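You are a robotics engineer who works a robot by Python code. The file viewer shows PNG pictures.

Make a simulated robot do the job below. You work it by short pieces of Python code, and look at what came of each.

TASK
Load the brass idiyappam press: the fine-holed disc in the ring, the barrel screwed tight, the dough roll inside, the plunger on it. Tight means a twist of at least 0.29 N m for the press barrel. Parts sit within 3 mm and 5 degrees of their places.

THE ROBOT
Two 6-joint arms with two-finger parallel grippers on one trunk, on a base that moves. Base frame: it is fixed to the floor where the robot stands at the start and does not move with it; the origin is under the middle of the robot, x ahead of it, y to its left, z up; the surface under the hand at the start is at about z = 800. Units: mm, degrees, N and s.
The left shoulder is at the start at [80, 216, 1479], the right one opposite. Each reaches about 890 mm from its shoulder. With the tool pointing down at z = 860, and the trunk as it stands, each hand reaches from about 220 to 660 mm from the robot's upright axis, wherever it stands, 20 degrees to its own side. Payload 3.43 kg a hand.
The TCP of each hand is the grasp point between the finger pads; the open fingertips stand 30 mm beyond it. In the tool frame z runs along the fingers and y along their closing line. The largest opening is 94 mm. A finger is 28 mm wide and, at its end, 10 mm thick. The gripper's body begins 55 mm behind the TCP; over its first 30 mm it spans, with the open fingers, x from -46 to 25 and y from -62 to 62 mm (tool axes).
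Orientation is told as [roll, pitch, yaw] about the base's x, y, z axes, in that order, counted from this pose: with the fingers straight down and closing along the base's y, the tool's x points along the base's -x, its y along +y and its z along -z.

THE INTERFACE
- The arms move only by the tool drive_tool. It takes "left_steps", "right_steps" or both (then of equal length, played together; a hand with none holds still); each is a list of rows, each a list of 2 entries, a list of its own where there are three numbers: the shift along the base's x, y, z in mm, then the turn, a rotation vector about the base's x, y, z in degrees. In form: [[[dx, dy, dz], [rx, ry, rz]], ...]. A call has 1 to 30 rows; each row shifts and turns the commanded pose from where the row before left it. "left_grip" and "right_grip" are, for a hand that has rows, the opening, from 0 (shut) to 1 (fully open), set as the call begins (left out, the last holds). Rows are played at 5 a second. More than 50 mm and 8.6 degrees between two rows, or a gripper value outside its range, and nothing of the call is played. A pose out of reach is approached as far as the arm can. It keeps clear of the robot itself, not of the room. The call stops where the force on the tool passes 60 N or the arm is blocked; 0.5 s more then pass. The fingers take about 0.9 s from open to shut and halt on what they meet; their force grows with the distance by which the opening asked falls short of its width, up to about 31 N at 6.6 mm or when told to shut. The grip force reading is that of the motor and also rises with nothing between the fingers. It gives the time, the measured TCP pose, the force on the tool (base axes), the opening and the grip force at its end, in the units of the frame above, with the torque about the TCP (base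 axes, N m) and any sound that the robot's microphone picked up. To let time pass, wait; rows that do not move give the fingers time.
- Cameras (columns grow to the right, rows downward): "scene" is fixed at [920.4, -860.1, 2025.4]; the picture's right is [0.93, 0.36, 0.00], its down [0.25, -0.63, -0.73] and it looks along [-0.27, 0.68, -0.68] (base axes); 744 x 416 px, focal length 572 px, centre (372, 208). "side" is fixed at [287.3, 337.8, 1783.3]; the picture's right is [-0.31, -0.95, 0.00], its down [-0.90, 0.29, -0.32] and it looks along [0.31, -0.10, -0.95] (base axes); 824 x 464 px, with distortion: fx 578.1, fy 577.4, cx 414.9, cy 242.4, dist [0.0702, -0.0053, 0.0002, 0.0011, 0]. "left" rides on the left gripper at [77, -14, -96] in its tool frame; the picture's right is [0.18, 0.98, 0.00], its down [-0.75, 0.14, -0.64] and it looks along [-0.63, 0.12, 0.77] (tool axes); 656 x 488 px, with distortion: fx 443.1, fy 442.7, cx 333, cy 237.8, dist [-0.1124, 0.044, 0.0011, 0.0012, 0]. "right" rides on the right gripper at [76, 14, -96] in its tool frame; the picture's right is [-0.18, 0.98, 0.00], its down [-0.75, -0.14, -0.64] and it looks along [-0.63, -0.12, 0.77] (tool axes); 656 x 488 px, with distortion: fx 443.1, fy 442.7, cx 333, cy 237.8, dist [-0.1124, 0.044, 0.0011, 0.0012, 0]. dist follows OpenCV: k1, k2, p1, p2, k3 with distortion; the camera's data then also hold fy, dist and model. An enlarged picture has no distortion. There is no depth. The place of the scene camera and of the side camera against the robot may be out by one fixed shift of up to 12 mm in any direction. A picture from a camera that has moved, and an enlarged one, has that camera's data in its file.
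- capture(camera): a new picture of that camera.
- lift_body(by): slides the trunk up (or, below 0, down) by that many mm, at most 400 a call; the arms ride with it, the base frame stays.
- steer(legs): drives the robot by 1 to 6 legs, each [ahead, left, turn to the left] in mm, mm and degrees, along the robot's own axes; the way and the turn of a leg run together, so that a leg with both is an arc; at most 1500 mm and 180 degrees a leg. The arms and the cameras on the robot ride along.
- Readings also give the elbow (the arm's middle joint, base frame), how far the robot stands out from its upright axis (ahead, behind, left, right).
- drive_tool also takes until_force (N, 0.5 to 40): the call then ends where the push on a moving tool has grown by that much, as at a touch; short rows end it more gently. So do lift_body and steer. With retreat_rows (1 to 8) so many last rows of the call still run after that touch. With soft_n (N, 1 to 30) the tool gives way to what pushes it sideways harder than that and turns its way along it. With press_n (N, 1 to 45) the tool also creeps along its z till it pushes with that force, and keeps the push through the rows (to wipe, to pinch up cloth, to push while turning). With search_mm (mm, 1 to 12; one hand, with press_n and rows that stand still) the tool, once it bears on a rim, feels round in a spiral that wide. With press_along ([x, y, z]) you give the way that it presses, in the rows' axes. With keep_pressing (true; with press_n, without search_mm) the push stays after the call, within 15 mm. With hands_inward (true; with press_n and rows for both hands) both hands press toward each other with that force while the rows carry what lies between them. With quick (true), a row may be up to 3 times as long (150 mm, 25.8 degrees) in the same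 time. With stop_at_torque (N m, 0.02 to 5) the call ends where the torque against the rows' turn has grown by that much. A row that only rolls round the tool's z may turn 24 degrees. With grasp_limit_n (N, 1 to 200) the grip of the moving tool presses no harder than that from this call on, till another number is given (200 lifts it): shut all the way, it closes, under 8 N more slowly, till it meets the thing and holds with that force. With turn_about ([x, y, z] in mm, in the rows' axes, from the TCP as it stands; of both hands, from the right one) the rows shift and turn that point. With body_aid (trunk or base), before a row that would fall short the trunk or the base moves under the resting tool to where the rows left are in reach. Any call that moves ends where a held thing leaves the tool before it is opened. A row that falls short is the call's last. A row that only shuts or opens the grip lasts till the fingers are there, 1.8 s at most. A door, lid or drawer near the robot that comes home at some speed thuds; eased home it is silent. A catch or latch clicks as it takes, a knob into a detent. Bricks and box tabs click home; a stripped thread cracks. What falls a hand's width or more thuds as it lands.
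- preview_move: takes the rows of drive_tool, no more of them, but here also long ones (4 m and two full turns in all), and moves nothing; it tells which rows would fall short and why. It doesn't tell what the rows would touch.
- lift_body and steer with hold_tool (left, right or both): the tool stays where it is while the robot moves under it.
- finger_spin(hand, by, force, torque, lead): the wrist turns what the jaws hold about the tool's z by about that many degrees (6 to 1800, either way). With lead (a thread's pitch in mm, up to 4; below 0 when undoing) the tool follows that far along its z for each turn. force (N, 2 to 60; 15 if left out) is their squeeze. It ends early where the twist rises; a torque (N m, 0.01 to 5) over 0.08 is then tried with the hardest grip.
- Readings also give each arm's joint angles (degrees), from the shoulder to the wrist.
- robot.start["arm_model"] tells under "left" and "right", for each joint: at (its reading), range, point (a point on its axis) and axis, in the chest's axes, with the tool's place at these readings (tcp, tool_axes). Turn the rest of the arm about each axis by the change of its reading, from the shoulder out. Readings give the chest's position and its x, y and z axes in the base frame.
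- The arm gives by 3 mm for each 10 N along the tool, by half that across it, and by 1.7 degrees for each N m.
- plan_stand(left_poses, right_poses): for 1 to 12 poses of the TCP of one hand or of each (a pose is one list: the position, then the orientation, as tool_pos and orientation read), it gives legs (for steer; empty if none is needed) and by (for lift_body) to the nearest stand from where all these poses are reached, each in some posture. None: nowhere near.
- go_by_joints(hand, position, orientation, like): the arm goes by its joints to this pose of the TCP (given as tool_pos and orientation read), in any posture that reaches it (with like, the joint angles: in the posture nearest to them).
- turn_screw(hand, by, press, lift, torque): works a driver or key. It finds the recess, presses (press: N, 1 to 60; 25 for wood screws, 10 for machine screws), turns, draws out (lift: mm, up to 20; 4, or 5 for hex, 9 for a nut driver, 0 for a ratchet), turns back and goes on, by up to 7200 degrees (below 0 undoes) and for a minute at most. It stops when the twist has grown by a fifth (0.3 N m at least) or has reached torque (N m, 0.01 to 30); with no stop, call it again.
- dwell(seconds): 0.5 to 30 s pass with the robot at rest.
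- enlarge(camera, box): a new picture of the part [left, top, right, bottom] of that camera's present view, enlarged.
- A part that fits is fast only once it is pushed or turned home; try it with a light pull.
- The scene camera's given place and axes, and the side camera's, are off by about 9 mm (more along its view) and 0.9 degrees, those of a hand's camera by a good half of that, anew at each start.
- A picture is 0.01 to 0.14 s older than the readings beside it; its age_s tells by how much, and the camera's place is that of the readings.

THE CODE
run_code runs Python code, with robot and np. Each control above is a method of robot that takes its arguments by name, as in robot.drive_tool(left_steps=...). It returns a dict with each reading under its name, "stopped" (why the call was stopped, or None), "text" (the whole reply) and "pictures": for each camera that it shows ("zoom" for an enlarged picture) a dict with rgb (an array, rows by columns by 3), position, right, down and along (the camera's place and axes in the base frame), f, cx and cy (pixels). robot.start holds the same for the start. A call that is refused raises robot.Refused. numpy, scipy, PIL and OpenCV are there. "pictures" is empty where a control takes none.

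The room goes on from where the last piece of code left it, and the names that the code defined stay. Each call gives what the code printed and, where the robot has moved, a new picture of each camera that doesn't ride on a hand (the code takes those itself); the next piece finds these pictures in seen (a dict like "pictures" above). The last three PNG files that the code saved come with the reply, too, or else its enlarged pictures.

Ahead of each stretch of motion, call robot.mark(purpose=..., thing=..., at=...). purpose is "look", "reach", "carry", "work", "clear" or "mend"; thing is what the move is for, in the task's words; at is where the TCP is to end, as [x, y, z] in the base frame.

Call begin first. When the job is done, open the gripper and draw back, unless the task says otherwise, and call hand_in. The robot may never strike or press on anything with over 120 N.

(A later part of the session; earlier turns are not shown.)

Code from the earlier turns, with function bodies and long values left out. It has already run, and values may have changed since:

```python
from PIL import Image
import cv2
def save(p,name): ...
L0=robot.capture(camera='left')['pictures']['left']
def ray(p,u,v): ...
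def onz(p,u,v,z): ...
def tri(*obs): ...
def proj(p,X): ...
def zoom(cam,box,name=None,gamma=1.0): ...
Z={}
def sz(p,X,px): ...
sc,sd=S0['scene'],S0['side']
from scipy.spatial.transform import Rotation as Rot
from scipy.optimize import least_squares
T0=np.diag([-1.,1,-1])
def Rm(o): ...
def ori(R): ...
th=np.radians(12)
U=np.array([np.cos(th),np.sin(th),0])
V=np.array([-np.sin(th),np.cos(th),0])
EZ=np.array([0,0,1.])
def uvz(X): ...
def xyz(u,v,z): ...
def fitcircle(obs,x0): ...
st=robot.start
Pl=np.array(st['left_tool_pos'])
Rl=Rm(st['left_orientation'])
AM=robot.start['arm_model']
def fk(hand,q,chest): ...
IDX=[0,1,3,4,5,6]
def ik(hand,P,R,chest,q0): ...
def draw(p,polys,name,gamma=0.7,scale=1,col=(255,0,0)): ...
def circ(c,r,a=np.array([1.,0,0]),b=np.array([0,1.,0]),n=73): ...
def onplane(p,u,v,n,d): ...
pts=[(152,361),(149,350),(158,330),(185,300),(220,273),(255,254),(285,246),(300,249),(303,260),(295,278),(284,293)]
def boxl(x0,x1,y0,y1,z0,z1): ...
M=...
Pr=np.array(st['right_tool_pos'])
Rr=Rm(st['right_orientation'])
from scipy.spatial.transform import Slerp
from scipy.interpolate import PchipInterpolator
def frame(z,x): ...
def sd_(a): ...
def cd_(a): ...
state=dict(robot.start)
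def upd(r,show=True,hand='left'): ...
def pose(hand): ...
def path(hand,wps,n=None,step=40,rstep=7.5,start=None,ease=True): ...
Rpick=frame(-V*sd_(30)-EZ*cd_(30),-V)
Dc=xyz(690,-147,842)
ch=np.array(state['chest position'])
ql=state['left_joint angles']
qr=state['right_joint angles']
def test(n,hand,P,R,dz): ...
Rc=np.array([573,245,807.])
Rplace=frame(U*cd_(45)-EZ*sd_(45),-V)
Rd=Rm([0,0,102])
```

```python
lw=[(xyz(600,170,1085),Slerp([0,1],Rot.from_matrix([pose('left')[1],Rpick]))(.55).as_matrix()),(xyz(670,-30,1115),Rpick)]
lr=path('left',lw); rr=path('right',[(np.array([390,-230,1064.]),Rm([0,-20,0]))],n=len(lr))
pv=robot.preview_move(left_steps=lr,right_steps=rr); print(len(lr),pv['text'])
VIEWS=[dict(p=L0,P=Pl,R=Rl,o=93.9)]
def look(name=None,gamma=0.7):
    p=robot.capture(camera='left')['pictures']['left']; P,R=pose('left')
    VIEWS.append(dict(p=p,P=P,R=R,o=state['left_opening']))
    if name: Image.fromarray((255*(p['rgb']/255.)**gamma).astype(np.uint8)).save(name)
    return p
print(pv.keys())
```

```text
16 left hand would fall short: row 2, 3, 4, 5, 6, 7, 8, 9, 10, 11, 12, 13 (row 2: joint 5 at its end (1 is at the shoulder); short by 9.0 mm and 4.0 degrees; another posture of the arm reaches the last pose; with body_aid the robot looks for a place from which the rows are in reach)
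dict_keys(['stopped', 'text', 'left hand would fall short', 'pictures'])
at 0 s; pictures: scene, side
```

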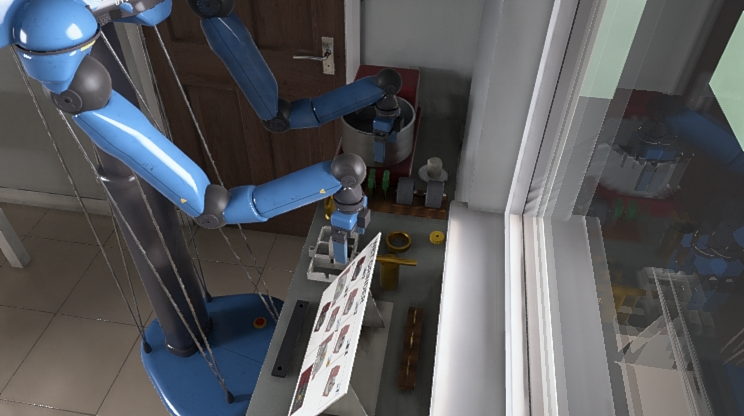

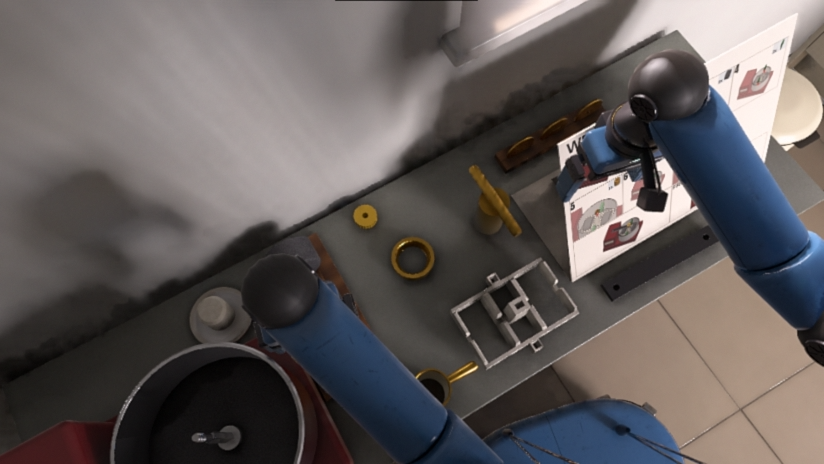

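```python
def chk(hand='left',dz=0,show=True):
    P,R=path.last; q=np.array(state[hand+'_joint angles']); c=np.array(state['chest position'])+[0,0,dz]; worst=0
    for p,r in zip(P,R):
        q,e=ik(hand,p,r,c,q); worst=max(worst,e)
        if show: print(uvz(p),q.round(),round(e,1))
    return worst
lw=[(xyz(615,140,1035),Slerp([0,1],Rot.from_matrix([pose('left')[1],Rpick]))(.55).as_matrix()),(xyz(670,-30,1115),Rpick)]
lr=path('left',lw); chk()
rr=path('right',[(np.array([390,-230,1054.]),Rm([0,-22,0]))],n=len(lr))
pv=robot.preview_move(left_steps=lr,right_steps=rr); print(len(lr),pv['text'])
```

```text
[ 536.2  316.7 1018.5] [  28.   14.    0.   98.   -0. -113.  -28.] 0.0
[ 541.3  307.  1018.6] [  27.   15.    0.   97.    0. -113.  -24.] 0.0
[ 551.4  287.1 1019.2] [  25.   17.    0.   95.    2. -114.  -14.] 0.0
[ 561.4  266.6 1020.3] [  23.   19.    0.   92.    4. -115.   -5.] 1.0
[ 571.1  245.7 1021.9] [  21.   20.    0.   89.    6. -115.    5.] 2.9
[ 580.7  224.2 1024. ] [  19.   22.    0.   87.    8. -115.   14.] 3.5
[ 590.   202.3 1026.4] [  17.   24.    0.   84.   11. -115.   24.] 2.5
[ 599.3  180.  1029.3] [  15.   25.    0.   82.   13. -115.   33.] 0.0
[ 608.3  157.3 1032.4] [  14.   27.    0.   80.   16. -114.   42.] 0.0
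[ 617.2  134.2 1036. ] [  12.   28.    0.   78.   19. -112.   51.] 0.0
[ 625.9  110.5 1042.1] [  10.   30.    0.   76.   21. -111.   60.] 0.0
[ 634.4   86.2 1051.1] [   8.   31.    0.   75.   23. -110.   69.] 0.0
[ 642.6   61.3 1062.6] [   7.   33.    0.   74.   26. -108.   79.] 0.0
[ 650.7   35.8 1076.1] [   5.   34.    0.   74.   27. -107.   88.] 0.0
[ 658.5    9.8 1091. ] [   3.   35.    0.   74.   29. -105.   97.] 0.0
[ 666.2  -16.6 1106.9] [   0.   37.    0.   73.   30. -103.  107.] 0.0
[ 670.  -30. 1115.] [  -1.   38.    0.   73.   30. -102.  111.] 0.0
16 every row is in reach
at 0 s; pictures: scene, side
```

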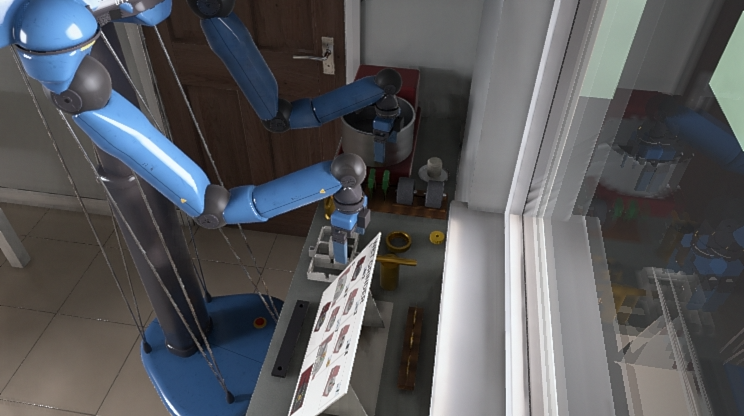

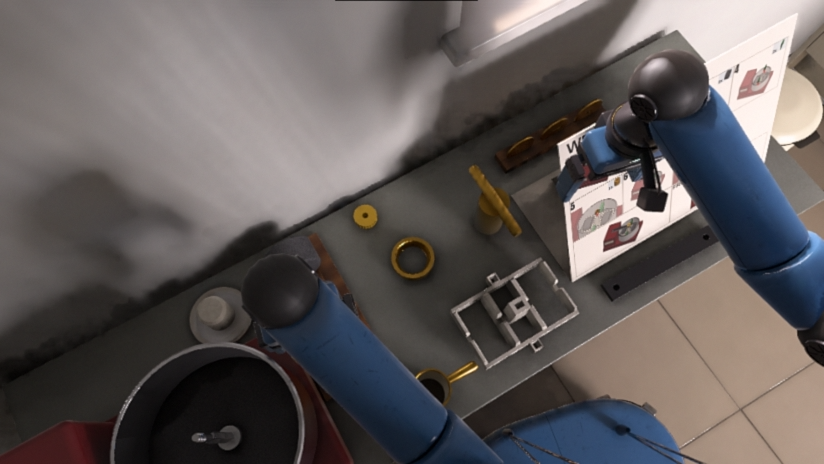

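```python
Z['sc_lf0']=zoom('scene',[320,115,444,185]); Z['sc_rf0']=zoom('scene',[290,210,414,280]); Z['sd_rf0']=zoom('side',[540,140,677,217])
robot.mark(purpose='reach',thing='fine-holed disc',at=(Dc-Rpick[:,2]*47).round().tolist())
r=upd(robot.drive_tool(left_steps=lr,right_steps=rr,left_grip=0.22))
L1=look('a.png')
Z['L1_f']=zoom('left',[220,80,440,300],'b.png',0.7)
Z['sc_barrel1']=zoom('scene',[275,170,399,240],'c.png',0.6)
```

```text
clock: 1.3
left_tool_pos: [500.6, 367.6, 1019.9]
left_orientation: [-4.4, 5.0, 19.7]
left_force: [-0.7, -0.6, -0.3]
left_ft_torque: [-0.05, 0.02, -0.02]
left_opening: 21.4
left_finger_force: 0.1
left_joint angles: [21.8, 19.1, 0.0, 91.0, 4.6, -115.3, -0.2]
left_elbow: [222.8, 272.5, 1149.3]
left hand out of reach, approached as far as the arm can: row 4 (row 4: joint 5 at its end (1 is at the shoulder); short by 11.0 mm and 4.0 degrees)
right_tool_pos: [498.0, -66.5, 1061.7]
right_orientation: [0.0, -5.0, 0.1]
right_force: [-0.5, 1.0, -0.1]
right_ft_torque: [-0.02, -0.03, 0.0]
right_opening: 94.2
right_finger_force: 0.1
right_joint angles: [-20.4, 15.7, 0.0, 104.4, -1.9, -115.3, 19.4]
right_elbow: [207.2, -167.2, 1139.5]
left joints allow a turn about the tool's z of: [170.0, -170.0]
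right joints allow a turn about the tool's z of: [150.0, -190.0]
trunk travel left (down, up): [-811.0, 29.0]
robot x, y, heading: [-0.4, 0.7, -0.3]
stands out: [562.0, 332.0, 440.0, 307.0]
chest position: [-0.9, 0.7, 1478.2]
chest axes: [[1.0, 0.0001, 0.0], [-0.0001, 1.0, 0.0], [0.0, 0.0, 1.0]]
at 1 s; pictures: scene, side, a.png, b.png, c.png
```

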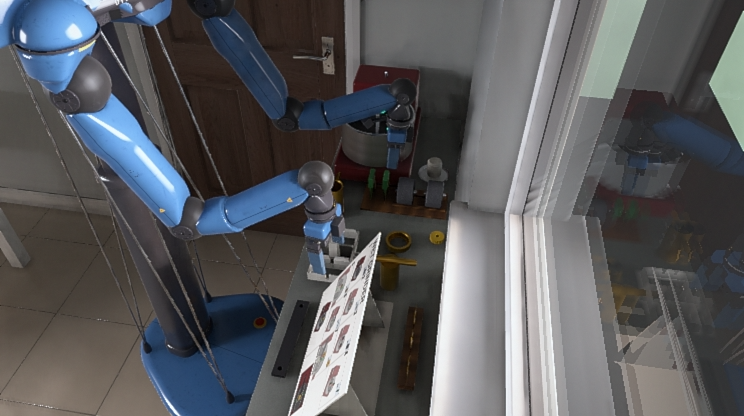

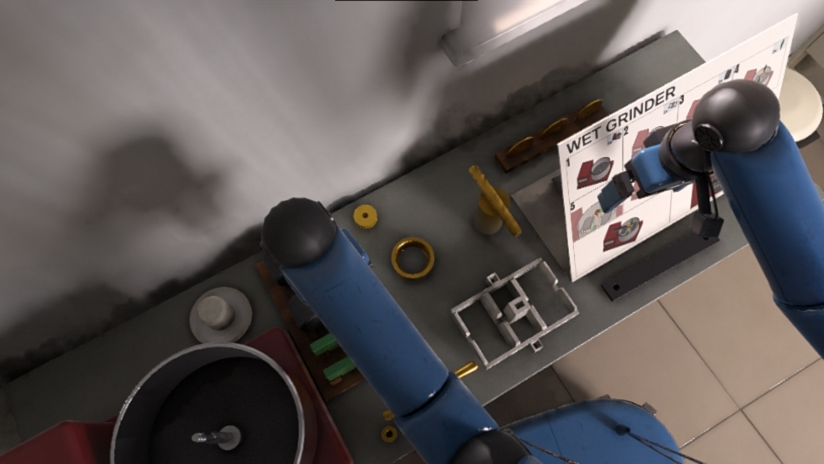

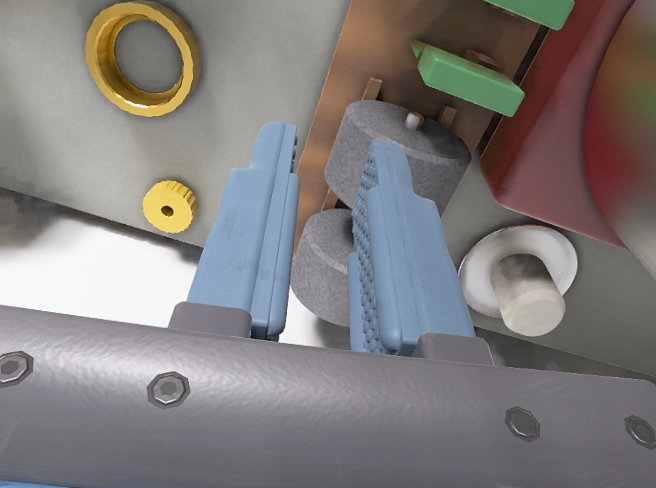

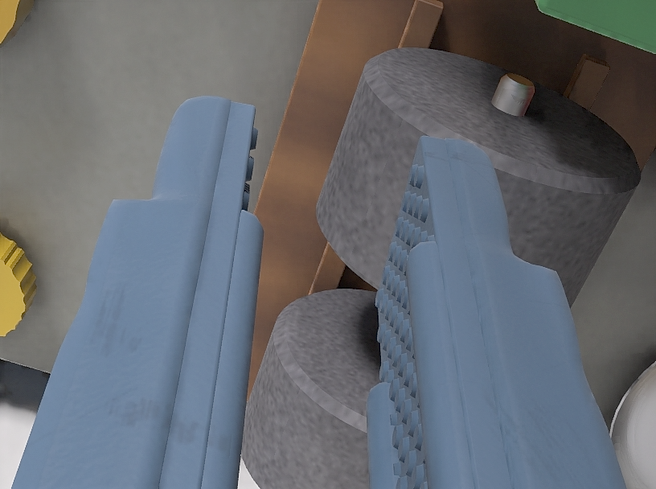

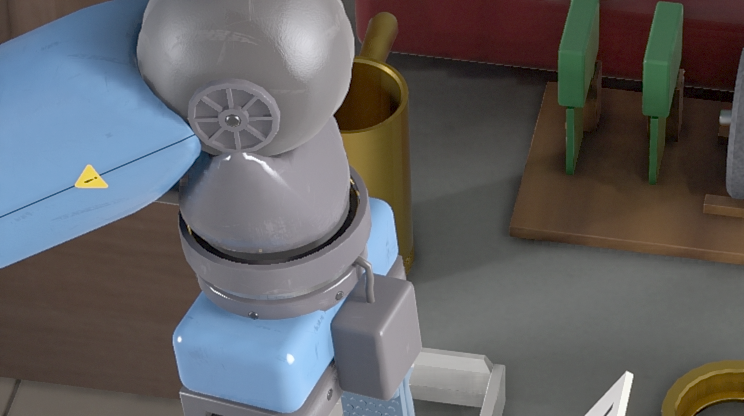

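```python
Z['L1_ring']=zoom('left',[60,0,230,126],'a.png',0.9); Z['L1_knob']=zoom('left',[110,165,220,247]); Z['L1_dough']=zoom('left',[440,215,610,342],'b.png',1)
Z['sd_dough1']=zoom('side',[150,275,287,352])
Z['sd_rack1']=zoom('side',[485,95,622,175]); Z['sc_lf1']=zoom('scene',[335,120,459,190]); Z['sc_rf1']=zoom('scene',[260,220,384,290]); Z['sd_rf1']=zoom('side',[580,150,717,227])
ST1=dict(state)
P,R=pose('left')
Rmid=Rot.from_rotvec(-V*8,degrees=True).as_matrix()@Slerp([0,1],Rot.from_matrix([R,Rpick]))(.35).as_matrix()
lw=[(xyz(612,165,1025),Rmid),(xyz(670,-30,1115),Rpick)]
lr=path('left',lw); chk()
rr=path('right',[(np.array([450,-140,1050.]),Rm([0,-19,0])),(np.array([390,-230,1050.]),Rm([0,-24,0]))],n=len(lr)); chk('right')
```

```text
[ 566.1  255.5 1019.9] [  22.   19.    0.   91.    5. -115.    0.] 0.8
[ 572.5  244.4 1020. ] [  21.   20.    0.   90.    6. -115.    5.] 0.0
[ 584.9  222.  1020.8] [  19.   21.    0.   88.    9. -113.   14.] 0.0
[ 596.6  199.3 1022.2] [  17.   22.    0.   87.   12. -111.   24.] 0.0
[ 607.3  176.3 1024. ] [  15.   23.    0.   86.   14. -109.   33.] 0.0
[ 616.8  153.  1026.5] [  13.   24.    0.   84.   16. -107.   42.] 0.0
[ 625.7  129.5 1031.4] [  11.   26.    0.   81.   18. -107.   51.] 0.0
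[ 634.3  105.7 1038.8] [   9.   28.    0.   79.   20. -106.   60.] 0.0
[ 642.3   81.6 1048.6] [   8.   30.    0.   77.   22. -106.   69.] 0.0
[ 649.7   57.3 1060.5] [   6.   32.    0.   76.   24. -105.   79.] 0.0
[ 656.4   32.7 1074.2] [   4.   34.    0.   74.   26. -104.   88.] 0.0
[ 662.5    7.8 1089.5] [   2.   35.    0.   74.   28. -103.   97.] 0.0
[ 667.7  -17.3 1106.2] [   0.   37.    0.   73.   29. -102.  106.] 0.0
[ 670.  -30. 1115.] [  -1.   38.    0.   73.   30. -102.  111.] 0.0
[ 473.3 -168.6 1061.7] [ -20.   16.    0.  104.   -2. -115.   19.] 0.7
[ 467.6 -174.3 1060.1] [ -20.   14.    0.  106.   -2. -114.   19.] 0.0
[ 456.1 -185.8 1057. ] [ -19.   11.    0.  110.   -3. -112.   17.] 0.0
[ 444.6 -197.2 1054.2] [ -18.    7.    0.  114.   -4. -110.   16.] 0.0
[ 433.1 -208.7 1052. ] [ -17.    4.    0.  117.   -4. -107.   15.] 0.0
[ 421.5 -220.2 1050.5] [ -15.    1.    0.  120.   -4. -105.   13.] 0.0
[ 409.9 -231.6 1050. ] [ -14.   -3.    0.  123.   -5. -102.   12.] 0.0
[ 398.3 -243.1 1050. ] [ -12.   -5.    0.  125.   -4. -101.   10.] 0.0
[ 386.6 -254.5 1050. ] [  -9.   -7.    0.  127.   -3. -100.    8.] 0.0
[ 374.9 -266.  1050. ] [ -7.  -9.   0. 129.  -3. -99.   6.] 0.0
[ 363.2 -277.4 1050. ] [ -4. -12.   0. 131.  -2. -97.   4.] 0.0
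[ 351.4 -288.9 1050. ] [ -1. -14.   0. 133.  -1. -96.   1.] 0.0
[ 339.6 -300.3 1050. ] [  2. -16.   0. 134.   1. -95.  -2.] 0.0
[ 333.7 -306.1 1050. ] [  4. -17.   0. 135.   2. -94.  -3.] 0.0
at 1 s; pictures: a.png, b.png
```

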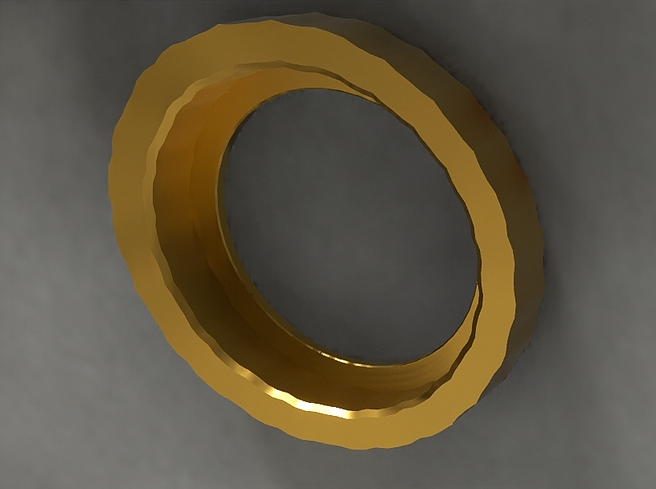

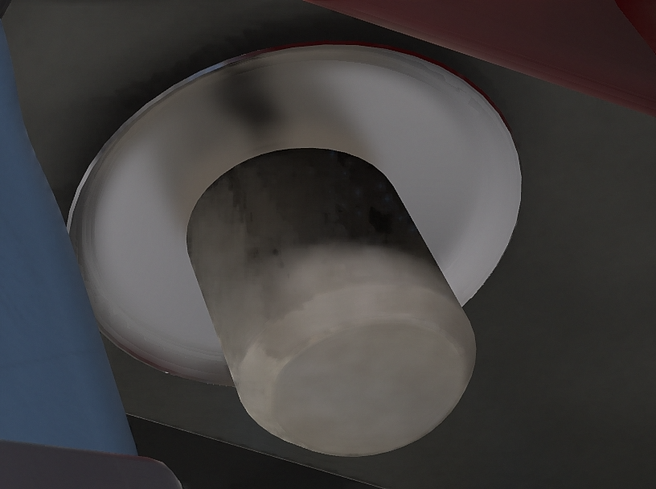

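```python
r=upd(robot.drive_tool(left_steps=lr,right_steps=rr))
print(uvz(pose('left')[0]))
L2=look('a.png'); ST2=dict(state)
Z['sc_barrel2']=zoom('scene',[275,168,399,238],'b.png',0.6)
Z['sd_barrel2']=zoom('side',[362,352,499,429],'c.png',0.7)
```

```text
clock: 4.4
left_tool_pos: [662.4, 109.4, 1113.0]
left_orientation: [-0.3, 29.9, 102.2]
left_force: [-0.7, -0.2, 0.0]
left_ft_torque: [-0.03, 0.0, 0.02]
left_opening: 21.4
left_finger_force: 0.0
left_joint angles: [-0.6, 37.4, 0.0, 73.3, 29.8, -101.6, 111.2]
left_elbow: [329.0, 209.5, 1213.4]
right_tool_pos: [391.7, -230.7, 1049.2]
right_orientation: [0.0, -23.9, -0.2]
right_force: [0.1, 1.0, -0.4]
right_ft_torque: [0.0, -0.01, 0.03]
right_opening: 94.2
right_finger_force: 0.2
right_joint angles: [3.7, -16.9, 0.0, 134.7, 1.4, -94.0, -3.0]
right_elbow: [9.3, -212.4, 1122.3]
left joints allow a turn about the tool's z of: [280.0, -60.0]
right joints allow a turn about the tool's z of: [170.0, -160.0]
trunk travel left (down, up): [-811.0, 29.0]
robot x, y, heading: [-0.4, 0.7, -0.3]
stands out: [707.0, 332.0, 307.0, 307.0]
chest position: [-0.6, 0.6, 1478.2]
chest axes: [[1.0, 0.0, -0.0002], [0.0, 1.0, 0.0001], [0.0002, -0.0001, 1.0]]
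[ 670.7  -30.7 1113. ]
at 4 s; pictures: scene, side, a.png, b.png, c.png
```

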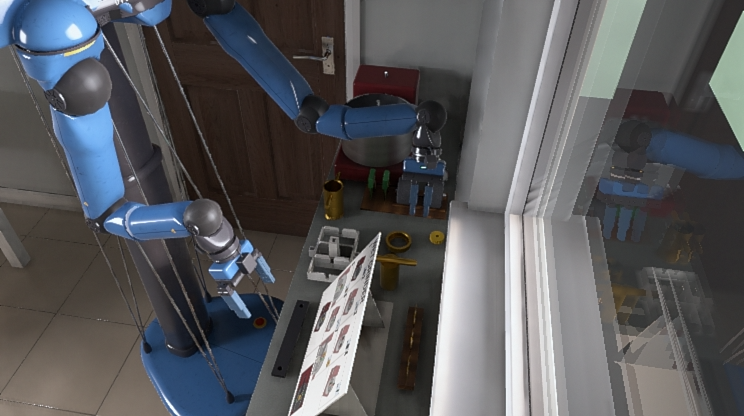

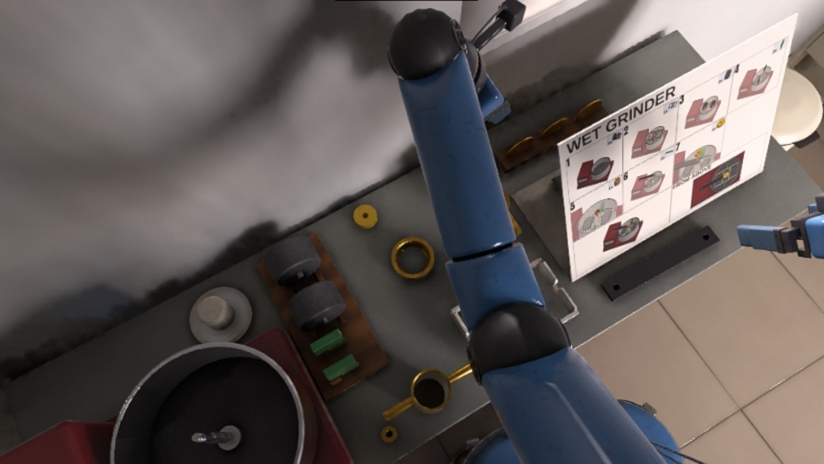

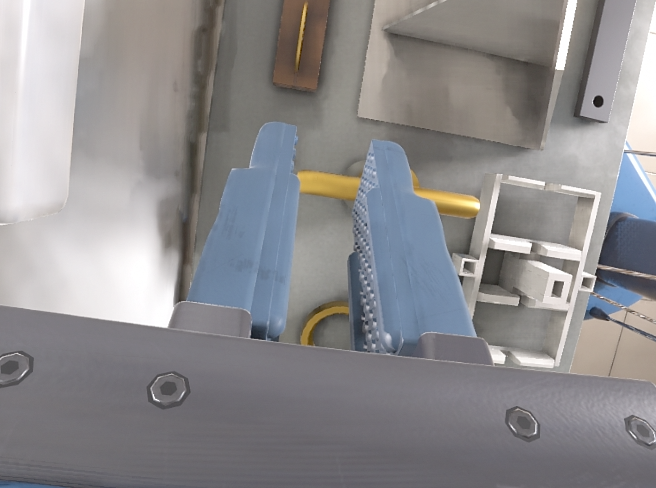

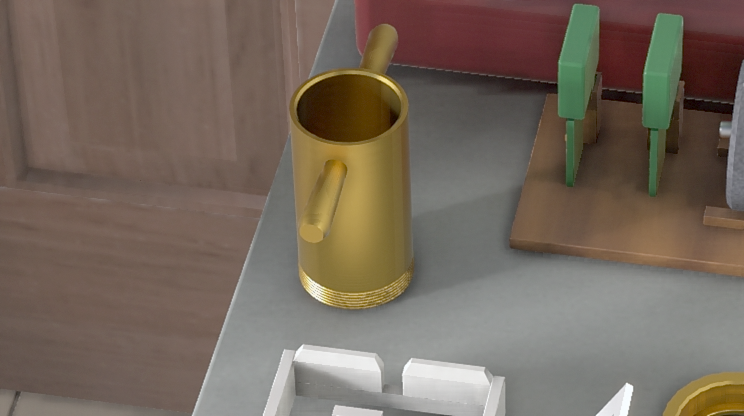

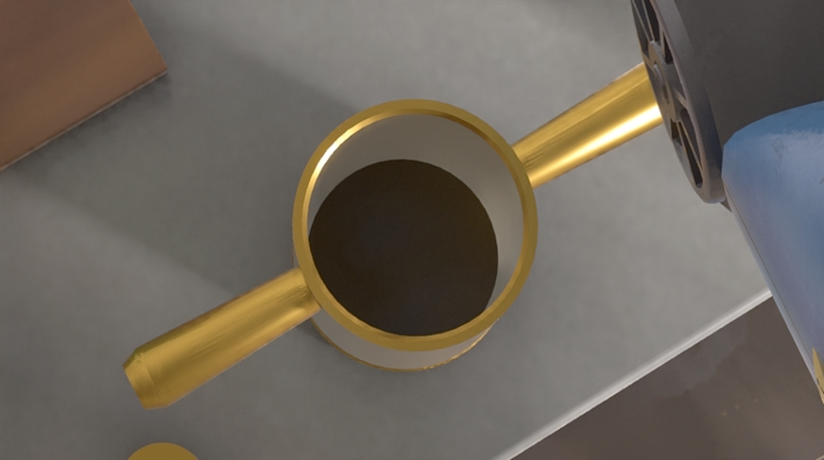

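```python
Z['L2_rack']=zoom('left',[240,0,420,134],'a.png',0.8)
Z['L2_fr']=zoom('left',[430,80,630,229],'b.png',0.9)
Z['sd_fr']=zoom('side',[510,245,660,330],'c.png',0.8)
Z['L2_bar']=zoom('left',[280,110,500,274])
Z['sc_lf2']=zoom('scene',[360,155,484,225]); Z['sc_rf2']=zoom('scene',[190,255,314,325]); Z['sd_rf2']=zoom('side',[687,195,824,272])
```

```text
at 4 s; pictures: a.png, b.png, c.png
```

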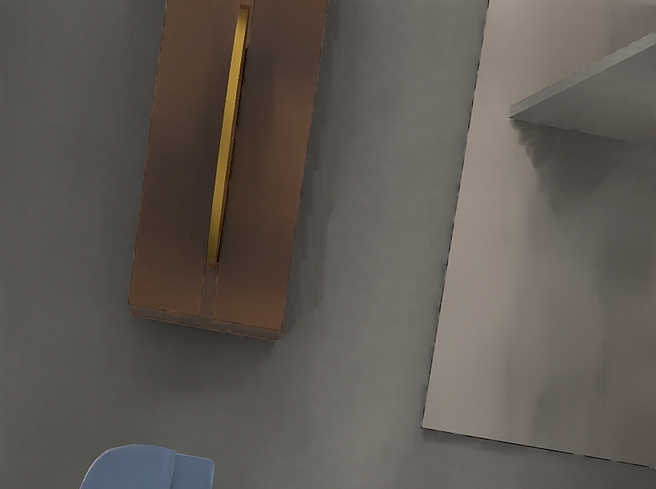

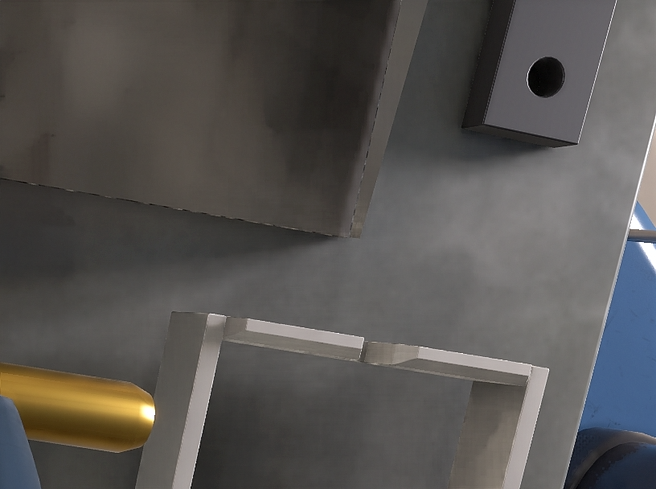

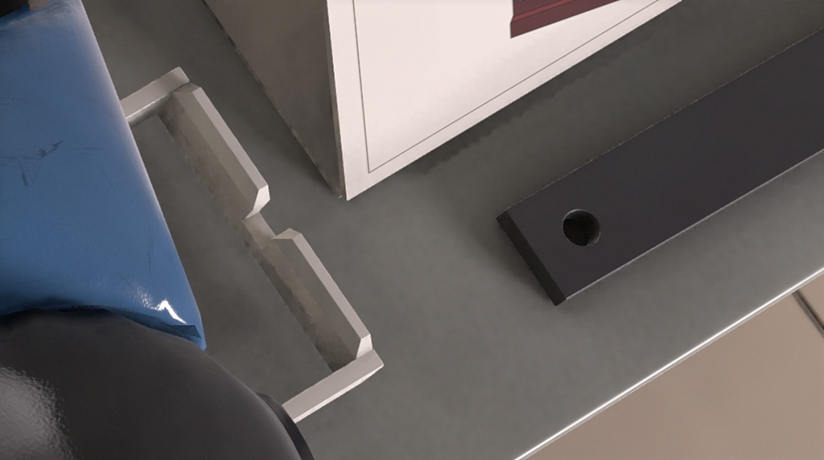

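```python
def show(p,name,gamma=0.7): Image.fromarray((255*(p['rgb']/255.)**gamma).astype(np.uint8)).save(name)
show(Z['L1_knob'],'a.png',0.9); Z['sc_fr']=zoom('scene',[255,245,379,315],'b.png',0.7); show(Z['sc_lf2'],'c.png')
```

```text
at 4 s; pictures: a.png, b.png, c.png
```

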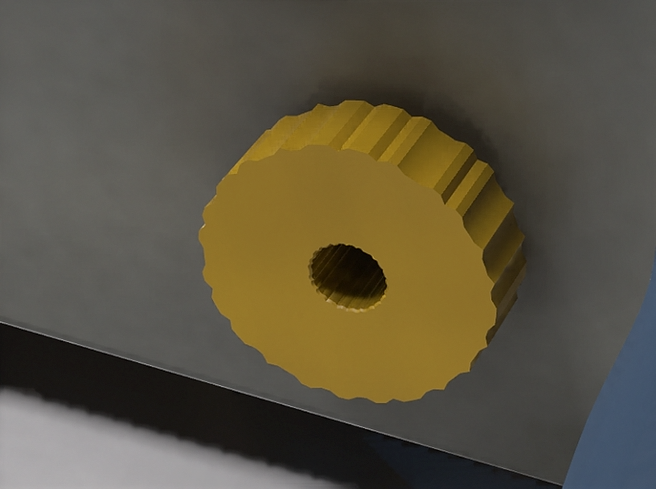

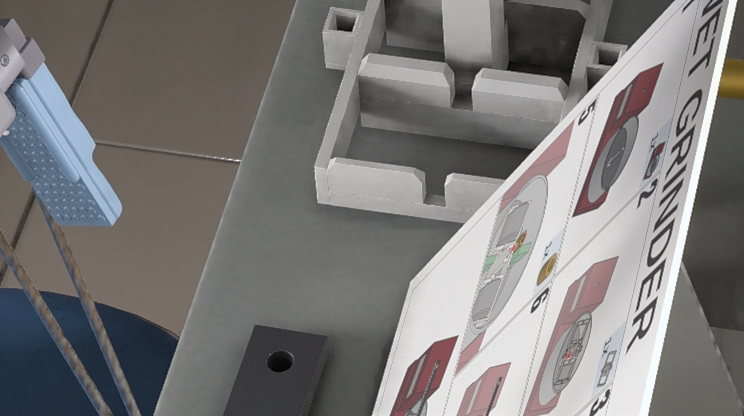

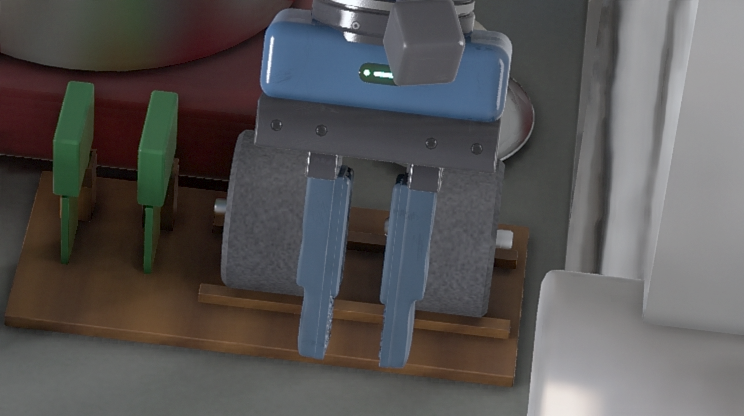

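```python
ST0=dict(robot.start)
def hp(s,h='left'): return np.array(s[h+'_tool_pos'],float),Rm(s[h+'_orientation']),s[h+'_opening']
def tag(p,cam,s=None):
    p['cam']=cam
    if s is not None: p['hp']=hp(s)
    return p
for k,p in Z.items():
    if k[:2]=='sc': tag(p,'scene')
    elif k[:2]=='sd': tag(p,'side')
    else: tag(p,'left',{'L0':ST0,'L1':ST1,'L2':ST2}[k[:2]])
tag(L0,'left',ST0);tag(L1,'left',ST1);tag(L2,'left',ST2);tag(sc,'scene');tag(sd,'side')
_zoom=zoom
def zoom(cam,box,name=None,gamma=1.0): return tag(_zoom(cam,box,name,gamma),cam,state)
_look=look
def look(name=None,gamma=0.7): return tag(_look(name,gamma),'left',state)
CAL={c:np.zeros(6) for c in ('left','scene','side')}
def cal(p,C=None):
    c=(C or CAL)[p['cam']]; q=dict(p)
    B=p['hp'][1] if p['cam']=='left' else np.eye(3)
    Q=Rot.from_rotvec(B@c[3:],degrees=True).as_matrix()
    q['position']=p['position']+B@c[:3]
    for k in ('right','down','along'): q[k]=Q@p[k]
    return q
LM={
'knob':[(Z['sd_ring'],110,83),(Z['sc_ring'],551,83),(Z['L0_f1'],381,414),(Z['L1_knob'],348,277)],
'easel':[(Z['sd_pl'],499,206),(Z['sc_rack'],262,20),(Z['L2_rack'],422,428)],
'rackA':[(Z['sd_rack'],148,432),(Z['sc_rack'],327,37),(Z['L2_rack'],283,331)],
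'rackB':[(Z['sd_rack'],83,337),(Z['sc_rack'],386,43),(Z['L2_rack'],128,304)],
'hole':[(Z['sd_fr'],581,228),(Z['sc_fr'],280,361),(Z['L2_fr'],546,77)],
'barc':[(Z['sd_fr'],566,299),(Z['sc_fr'],255,325),(Z['L2_fr'],578,144)],
'frame':[(Z['sd_fr'],383,365),(Z['sc_fr'],315,166),(Z['L2_fr'],549,368)],
'frameb':[(Z['sd_fr'],180,67),(Z['L2_fr'],209,314)],
'plbar':[(Z['sd_pl'],540,428),(Z['L2_fr'],155,415)],
'board':[(Z['sd_rack'],437,283),(Z['sc_ring'],215,65)],
'barrel':[(Z['sd_barrel2'],415,224.5),(Z['sc_barrel2'],349.5,107)],
'tray':[(Z['sd_barrel2'],167,71),(Z['sc_barrel2'],510,241)],
'dough':[(Z['sd_dough'],360,205),(Z['sc_dough'],419,124),(Z['L1_dough'],368,386)],
'ring':[(Z['sd_ring'],367,311),(Z['sc_ring'],321,105),(Z['L1_ring'],314,232)],
}
# tool-fixed observations: (picture,u,v,handpose,kind,sx,sy)
TF=[(Z['L0_f1'],414,93,hp(ST0),'tip',1,-1),(Z['L0_f1'],421,262,hp(ST0),'tip',-1,-1),(Z['L0_f2'],255,90,hp(ST0),'tip',1,1),(Z['L0_f2'],172,268,hp(ST0),'tip',-1,1),
(Z['L1_f'],254,105,hp(ST1),'tip',1,-1),(Z['L1_f'],421,136,hp(ST1),'tip',1,1),
(Z['sc_lf2'],325,357,hp(ST2),'tip',1,1),(Z['sc_lf2'],379,364,hp(ST2),'tip',1,-1),
(Z['sc_fr'],58,223,hp(ST2,'right'),'tip',1,1),(Z['sc_fr'],112,226,hp(ST2,'right'),'tip',-1,1),
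(L2,14,368,hp(ST2),'s2',1,-1),(L2,168,389,hp(ST2),'s1',1,-1),(L2,522,424,hp(ST2),'s1',1,1),(L2,644,431,hp(ST2),'s2',1,1),
(Z['sc_lf2'],477,149,hp(ST2),'s2',1,-1),(Z['sc_lf2'],431,143,hp(ST2),'s1',1,-1),(Z['sc_lf2'],321,130,hp(ST2),'s1',1,1),(Z['sc_lf2'],276,125,hp(ST2),'s2',1,1)]
def bundle(verbose=True):
    global CAL,PTS,G
    names=list(LM); g0=np.array([14,1,30, 20,24,-62, 20,44,-62.]); gs=np.array([.7,1,.7,5,5,5,5,5,5.])
    x0=np.r_[np.zeros(18),g0,np.concatenate([tri(*LM[n])[0] for n in names])]
    def err(p,u,v,X,C):
        q=cal(p,C); o,d=ray(q,u,v); w=X-o; w=w-d*(w@d); return np.array([w@q['right'],w@q['down']])
    def res(x,pr=False):
        C=dict(left=x[:6],scene=x[6:12],side=x[12:18]); g=x[18:27]; out=[x[:6]/np.array([3,3,4,.35,.35,.35]),x[6:12]/np.array([8,8,8,.6,.6,.6]),x[12:18]/np.array([8,8,8,.6,.6,.6]),(g-g0)/gs]
        for i,n in enumerate(names):
            es=[err(p,u,v,x[27+3*i:30+3*i],C) for p,u,v in LM[n]]; out+=[e/.5 for e in es]
            if pr: print(n,x[27+3*i:30+3*i].round(1),uvz(x[27+3*i:30+3*i]),[round(float(np.linalg.norm(e)),1) for e in es])
        for p,u,v,(P,R,o),k,sx,sy in TF:
            l={'tip':[sx*g[0],sy*(o/2+g[1]),g[2]],'s1':[g[3],sy*g[4],g[5]],'s2':[g[6],sy*g[7],g[8]]}[k]
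            e=err(p,u,v,P+R@l,C); out.append(e/(.25 if p['cam']=='left' else .8))
            if pr: print(p['cam'],k,e.round(2),end='; ')
        return np.concatenate(out)
    s=least_squares(res,x0,loss='soft_l1',f_scale=2); x=s.x
    CAL=dict(left=x[:6],scene=x[6:12],side=x[12:18]); G=x[18:27]; PTS={n:x[27+3*i:30+3*i] for i,n in enumerate(names)}
    if verbose: res(x,True)
    sg=np.sqrt(np.diag(np.linalg.inv(s.jac.T@s.jac)))
    print('\n',{k:v.round(2) for k,v in CAL.items()},G.round(1),'sig',sg[:6].round(2),sg[27:36].round(1))
bundle()
```

```text
knob [671.2 303.4 817.9] [719.7 157.2 817.9] [0.5, 0.6, 0.8, 0.3]
easel [633.2  35.  801.1] [626.7 -97.4 801.1] [0.4, 0.2, 0.5]
rackA [678.5  28.5 814. ] [ 669.6 -113.2  814. ] [0.1, 0.8, 0.7]
rackB [716.3  37.4 815.8] [ 708.5 -112.4  815.8] [0.3, 0.4, 0.7]
hole [413.6 -73.9 809.3] [ 389.2 -158.3  809.3] [0.3, 0.2, 0.2]
barc [393.7 -59.9 808.9] [ 372.6 -140.4  808.9] [0.3, 0.3, 0.4]
frame [388.8  13.5 836.4] [383.2 -67.6 836.4] [0.1, 0.1, 0.1]
frameb [497.4  37.9 836.4] [494.4 -66.3 836.4] [0.3, 0.3]
plbar [529.9  77.1 900.7] [534.4 -34.8 900.7] [1.4, 1.0]
board [ 594.2   25.6 1061.6] [ 586.5  -98.5 1061.6] [0.1, 0.1]
barrel [340.6 290.7 913.2] [393.6 213.5 913.2] [0.3, 0.3]
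tray [408.1 337.5 804.6] [469.3 245.3 804.6] [0.3, 0.3]
dough [571.1 586.6 863.2] [680.5 455.1 863.2] [0.5, 0.3, 0.5]
ring [569.3 245.4 816.5] [607.9 121.7 816.5] [0.4, 0.3, 1.3]
left tip [ 0.03 -0.45]; left tip [0.09 0.04]; left tip [ 0.49 -0.42]; left tip [0.27 0.08]; left tip [-0.02  0.65]; left tip [-0.55  0.36]; scene tip [-0.24  0.81]; scene tip [0.21 0.67]; scene tip [-0.01  0.62]; scene tip [ 0.06 -0.11]; left s2 [-0.19  0.07]; left s1 [0.02 0.14]; left s1 [-0.03 -0.19]; left s2 [-0.22 -0.23]; scene s2 [ 0.06 -0.8 ]; scene s1 [ 0.53 -0.27]; scene s1 [-0.2  -0.12]; scene s2 [ 0.04 -0.26]; 
 {'left': array([-7.35,  2.05,  7.52, -0.03,  0.64, -0.28]), 'scene': array([  5.16, -10.11,   9.4 ,   0.  ,  -0.57,   0.85]), 'side': array([-4.38, -0.11,  4.17, -0.23,  0.14,  0.07])} [ 13.7   0.4  29.9  21.1  22.  -63.7  21.9  39.5 -64. ] sig [0.49 0.24 0.92 0.09 0.15 0.09] [0.6 0.5 1.2 0.6 0.7 1.2 0.6 0.7 1.2]
at 4 s; pictures: none, as the robot has not moved
```

```python
print('L2 disc ends',uvz(onz(cal(Z['L2_rack']),244,6,837)),uvz(onz(cal(Z['L2_rack']),212,264,838)))
for ud in (688.5,689.5,690.5):
    Q=np.array([uvz(onplane(cal(Z['sd_rack']),*uv,U,ud-1.3)) for uv in pts])
    s=least_squares(lambda x:np.hypot(Q[:,1]-x[0],Q[:,2]-x[1])-x[2],[-147,840,29]); print(ud,s.x.round(1),np.abs(s.fun).max().round(2),Q[0],Q[-1])
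print('sill',uvz(tri((cal(Z['sd_sill']),203,195),(cal(Z['sc_pot']),424,347))[0]))
print('plbar far',uvz(tri((cal(Z['sd_pl']),278,38),(cal(Z['sc_ring']),430,244))[0]))
r=upd(robot.lift_body(by=-145))
print(uvz(pose('left')[0]))
L3=look('a.png'); ST3=dict(state)
```

```text
L2 disc ends [ 690.6 -180.7  837. ] [ 689.2 -121.5  838. ]
688.5 [-149.8  837.4   29.3] 0.91 [ 687.2 -124.3  823.1] [ 687.2 -175.5  821.6]
689.5 [-151.   834.6   29.3] 0.91 [ 688.2 -125.5  820.2] [ 688.2 -176.8  818.8]
690.5 [-152.2  831.7   29.4] 0.99 [ 689.2 -126.6  817.4] [ 689.2 -178.2  815.9]
sill [ 742.4  -24.4 1121.4]
plbar far [676.1 -33.3 899.6]
clock: 6.8
left_tool_pos: [661.2, 109.8, 968.9]
left_orientation: [-0.3, 30.0, 101.9]
left_force: [0.8, -0.6, 0.3]
left_ft_torque: [0.01, 0.04, 0.02]
left_opening: 21.4
left_finger_force: 0.1
left_joint angles: [-0.6, 37.4, 0.0, 73.4, 29.8, -101.6, 111.1]
left_elbow: [326.2, 212.4, 1068.5]
right_tool_pos: [391.7, -229.5, 906.8]
right_orientation: [-0.1, -24.1, -0.3]
right_force: [0.0, -0.4, -0.5]
right_ft_torque: [0.0, -0.01, 0.01]
right_opening: 94.2
right_finger_force: 0.0
right_joint angles: [3.6, -16.7, 0.0, 134.8, 1.3, -94.2, -2.9]
right_elbow: [11.9, -208.5, 976.6]
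trunk travel left (down, up): [-666.0, 174.0]
robot x, y, heading: [-0.4, 0.7, -0.3]
stands out: [707.0, 332.0, 307.0, 307.0]
chest position: [0.4, -0.2, 1334.6]
chest axes: [[1.0, 0.0, 0.0], [0.0, 1.0, 0.0], [0.0, 0.0, 1.0]]
[669.6 -30.1 968.9]
at 7 s; pictures: scene, side, a.png
```

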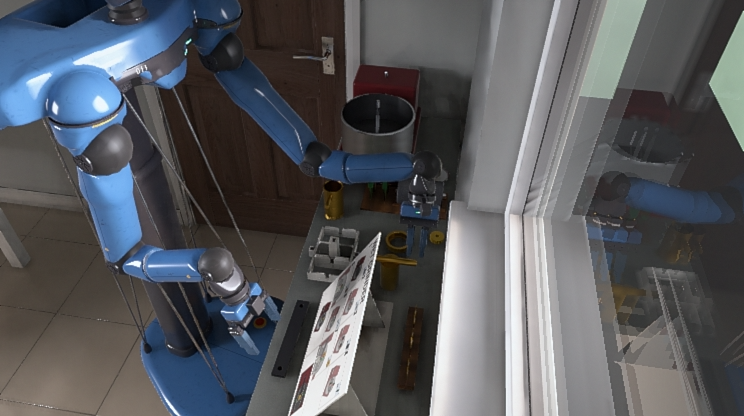

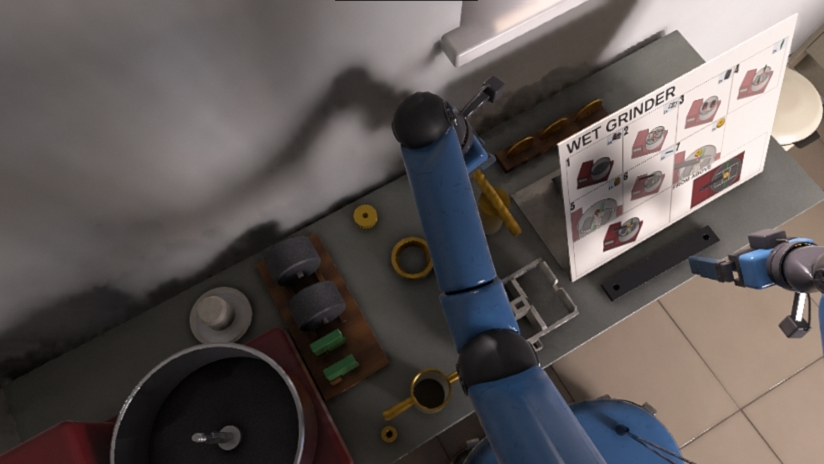

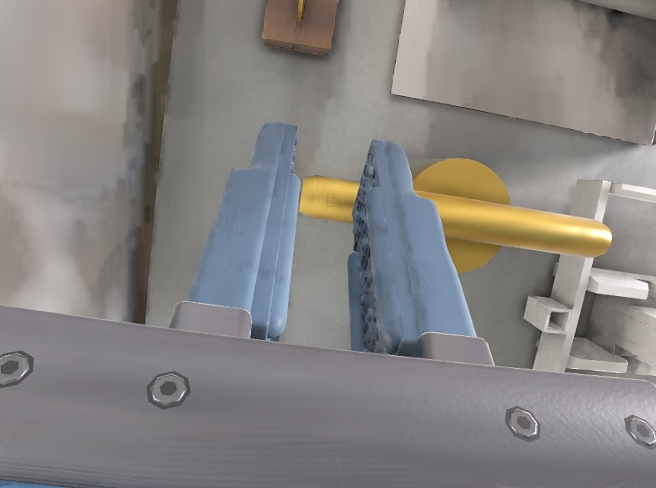

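```python
Z['L3_pl']=zoom('left',[400,130,630,301],'b.png',0.9); Z['L3_rack']=zoom('left',[240,0,420,134],'c.png',0.8); Z['L3_bar']=zoom('left',[260,130,420,249])
Dc=xyz(689.8,-151,834)
Rpick=Rot.from_rotvec([0,0,0.7],degrees=True).as_matrix()@frame(-V*sd_(30)-EZ*cd_(30),-V)
lr=path('left',[(xyz(683,-80,935),Rpick),(Dc-Rpick[:,2]*75,Rpick)],step=35); chk()
r=upd(robot.drive_tool(left_steps=lr))
print(uvz(pose('left')[0]))
L4=look(); ST4=dict(state)
Z['L4']=zoom('left',[210,0,470,193],'a.png',0.7)
```

```text
[669.6 -30.1 968.9] [  -1.   37.    0.   73.   30. -102.  111.] 0.0
[673.2 -42.1 962.3] [ -2.  38.   0.  71.  29. -99. 111.] 0.0
[679.4 -64.8 947.1] [ -4.  40.   0.  65.  29. -95. 111.] 0.0
[684.2 -85.7 929.9] [ -6.  42.   0.  59.  28. -90. 111.] 0.0
[ 687.9 -104.7  909.9] [ -7.  44.   0.  51.  28. -84. 110.] 0.0
[ 689.3 -113.5  899. ] [ -8.  45.   0.  47.  28. -81. 109.] 0.0
clock: 8.2
left_tool_pos: [698.1, 31.9, 900.2]
left_orientation: [0.4, 30.1, 102.8]
left_force: [-0.4, -0.1, 0.2]
left_ft_torque: [0.02, 0.0, 0.0]
left_opening: 21.4
left_finger_force: 0.1
left_joint angles: [-7.9, 45.3, 0.0, 46.2, 28.4, -81.5, 108.8]
left_elbow: [360.0, 176.9, 1108.8]
right_tool_pos: [391.6, -229.4, 906.3]
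right_orientation: [0.1, -23.9, -0.3]
right_force: [-0.7, -0.1, -0.2]
right_ft_torque: [-0.01, -0.01, 0.0]
right_opening: 94.2
right_finger_force: 0.1
right_joint angles: [3.6, -16.8, 0.0, 134.8, 1.3, -94.1, -2.9]
right_elbow: [11.9, -208.5, 976.6]
left joints allow a turn about the tool's z of: [280.0, -60.0]
trunk travel left (down, up): [-666.0, 174.0]
robot x, y, heading: [-0.4, 0.7, -0.3]
stands out: [744.0, 332.0, 307.0, 307.0]
chest position: [0.5, -0.1, 1334.6]
chest axes: [[1.0, 0.0, -0.0002], [0.0, 1.0, -0.0001], [0.0002, 0.0001, 1.0]]
[ 689.5 -113.9  900.2]
at 8 s; pictures: scene, side, b.png, c.png, a.png
```

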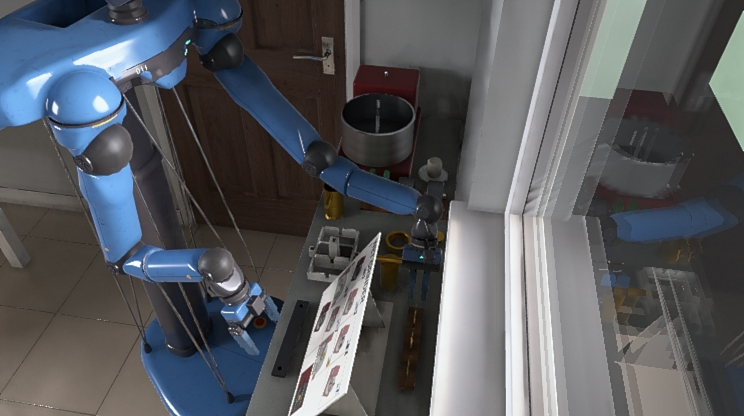

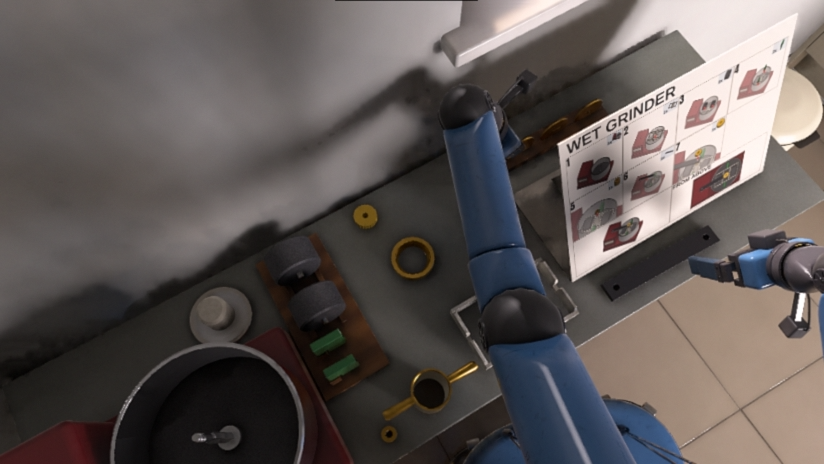

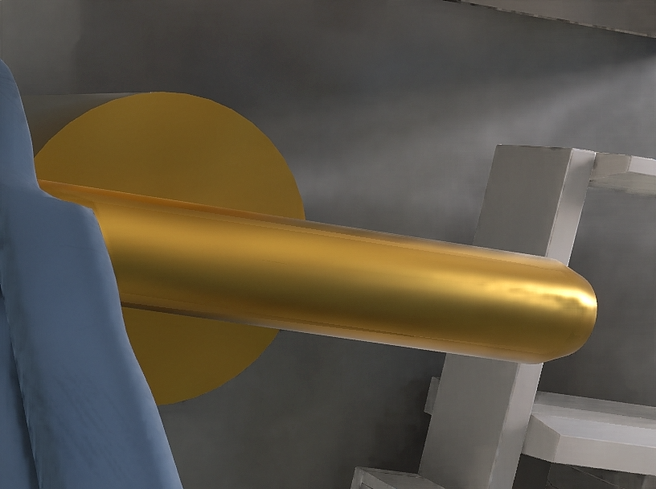

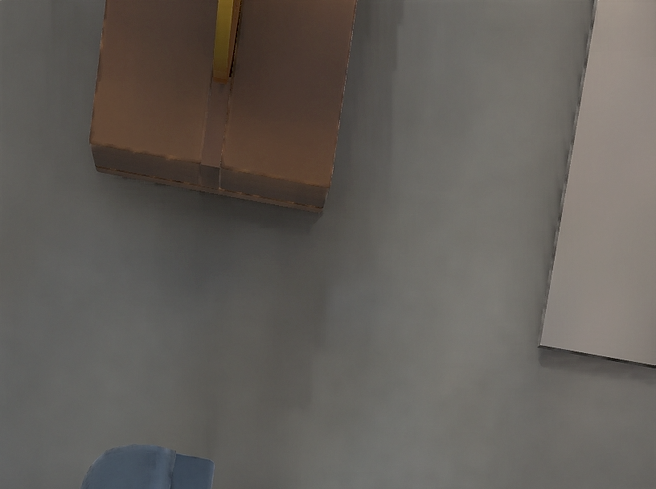

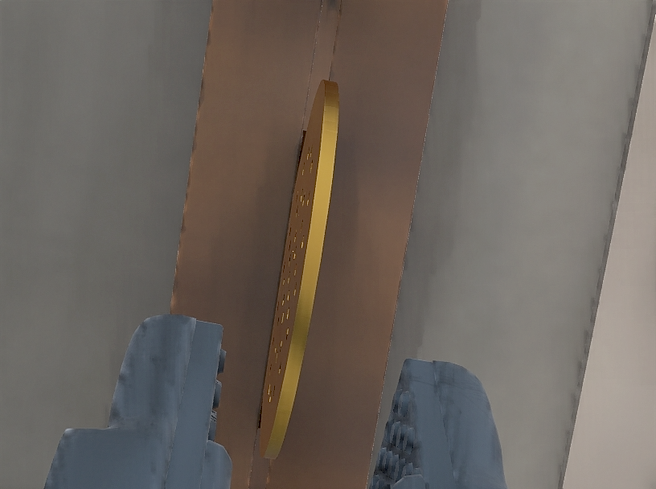

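```python
LM['easel'].append((Z['L3_rack'],539,346)); LM['rackA'].append((Z['L3_rack'],330,185)); LM['rackB'].append((Z['L3_rack'],90,143)); LM['frameb'].append((Z['L3_pl'],572,148))
bundle(False)
n=-Rpick[:,1]
draw(cal(Z['L4']),[circ(Dc+s*1.25*n,29,np.cross(EZ,n),EZ) for s in (1,-1)],'a.png',scale=2)
print(uvz(onz(cal(Z['L4']),329,80,838)),uvz(onz(cal(Z['L4']),271,459,838)))
```

```text
{'left': array([-8.33,  2.1 ,  6.25,  0.03,  1.04, -0.33]), 'scene': array([ 5.85, -7.68, 16.84, -0.24, -0.65,  0.93]), 'side': array([-7.53,  4.68,  5.09, -0.57, -0.  ,  0.13])} [ 13.7   0.4  29.1  20.4  21.9 -64.7  21.1  39.5 -64.9] sig [0.45 0.23 1.   0.08 0.13 0.09] [0.6 0.5 1.2 0.5 0.6 1.2 0.5 0.6 1.2]
[ 690.6 -180.9  838. ] [ 689.8 -122.3  838. ]
at 8 s; pictures: a.png
```

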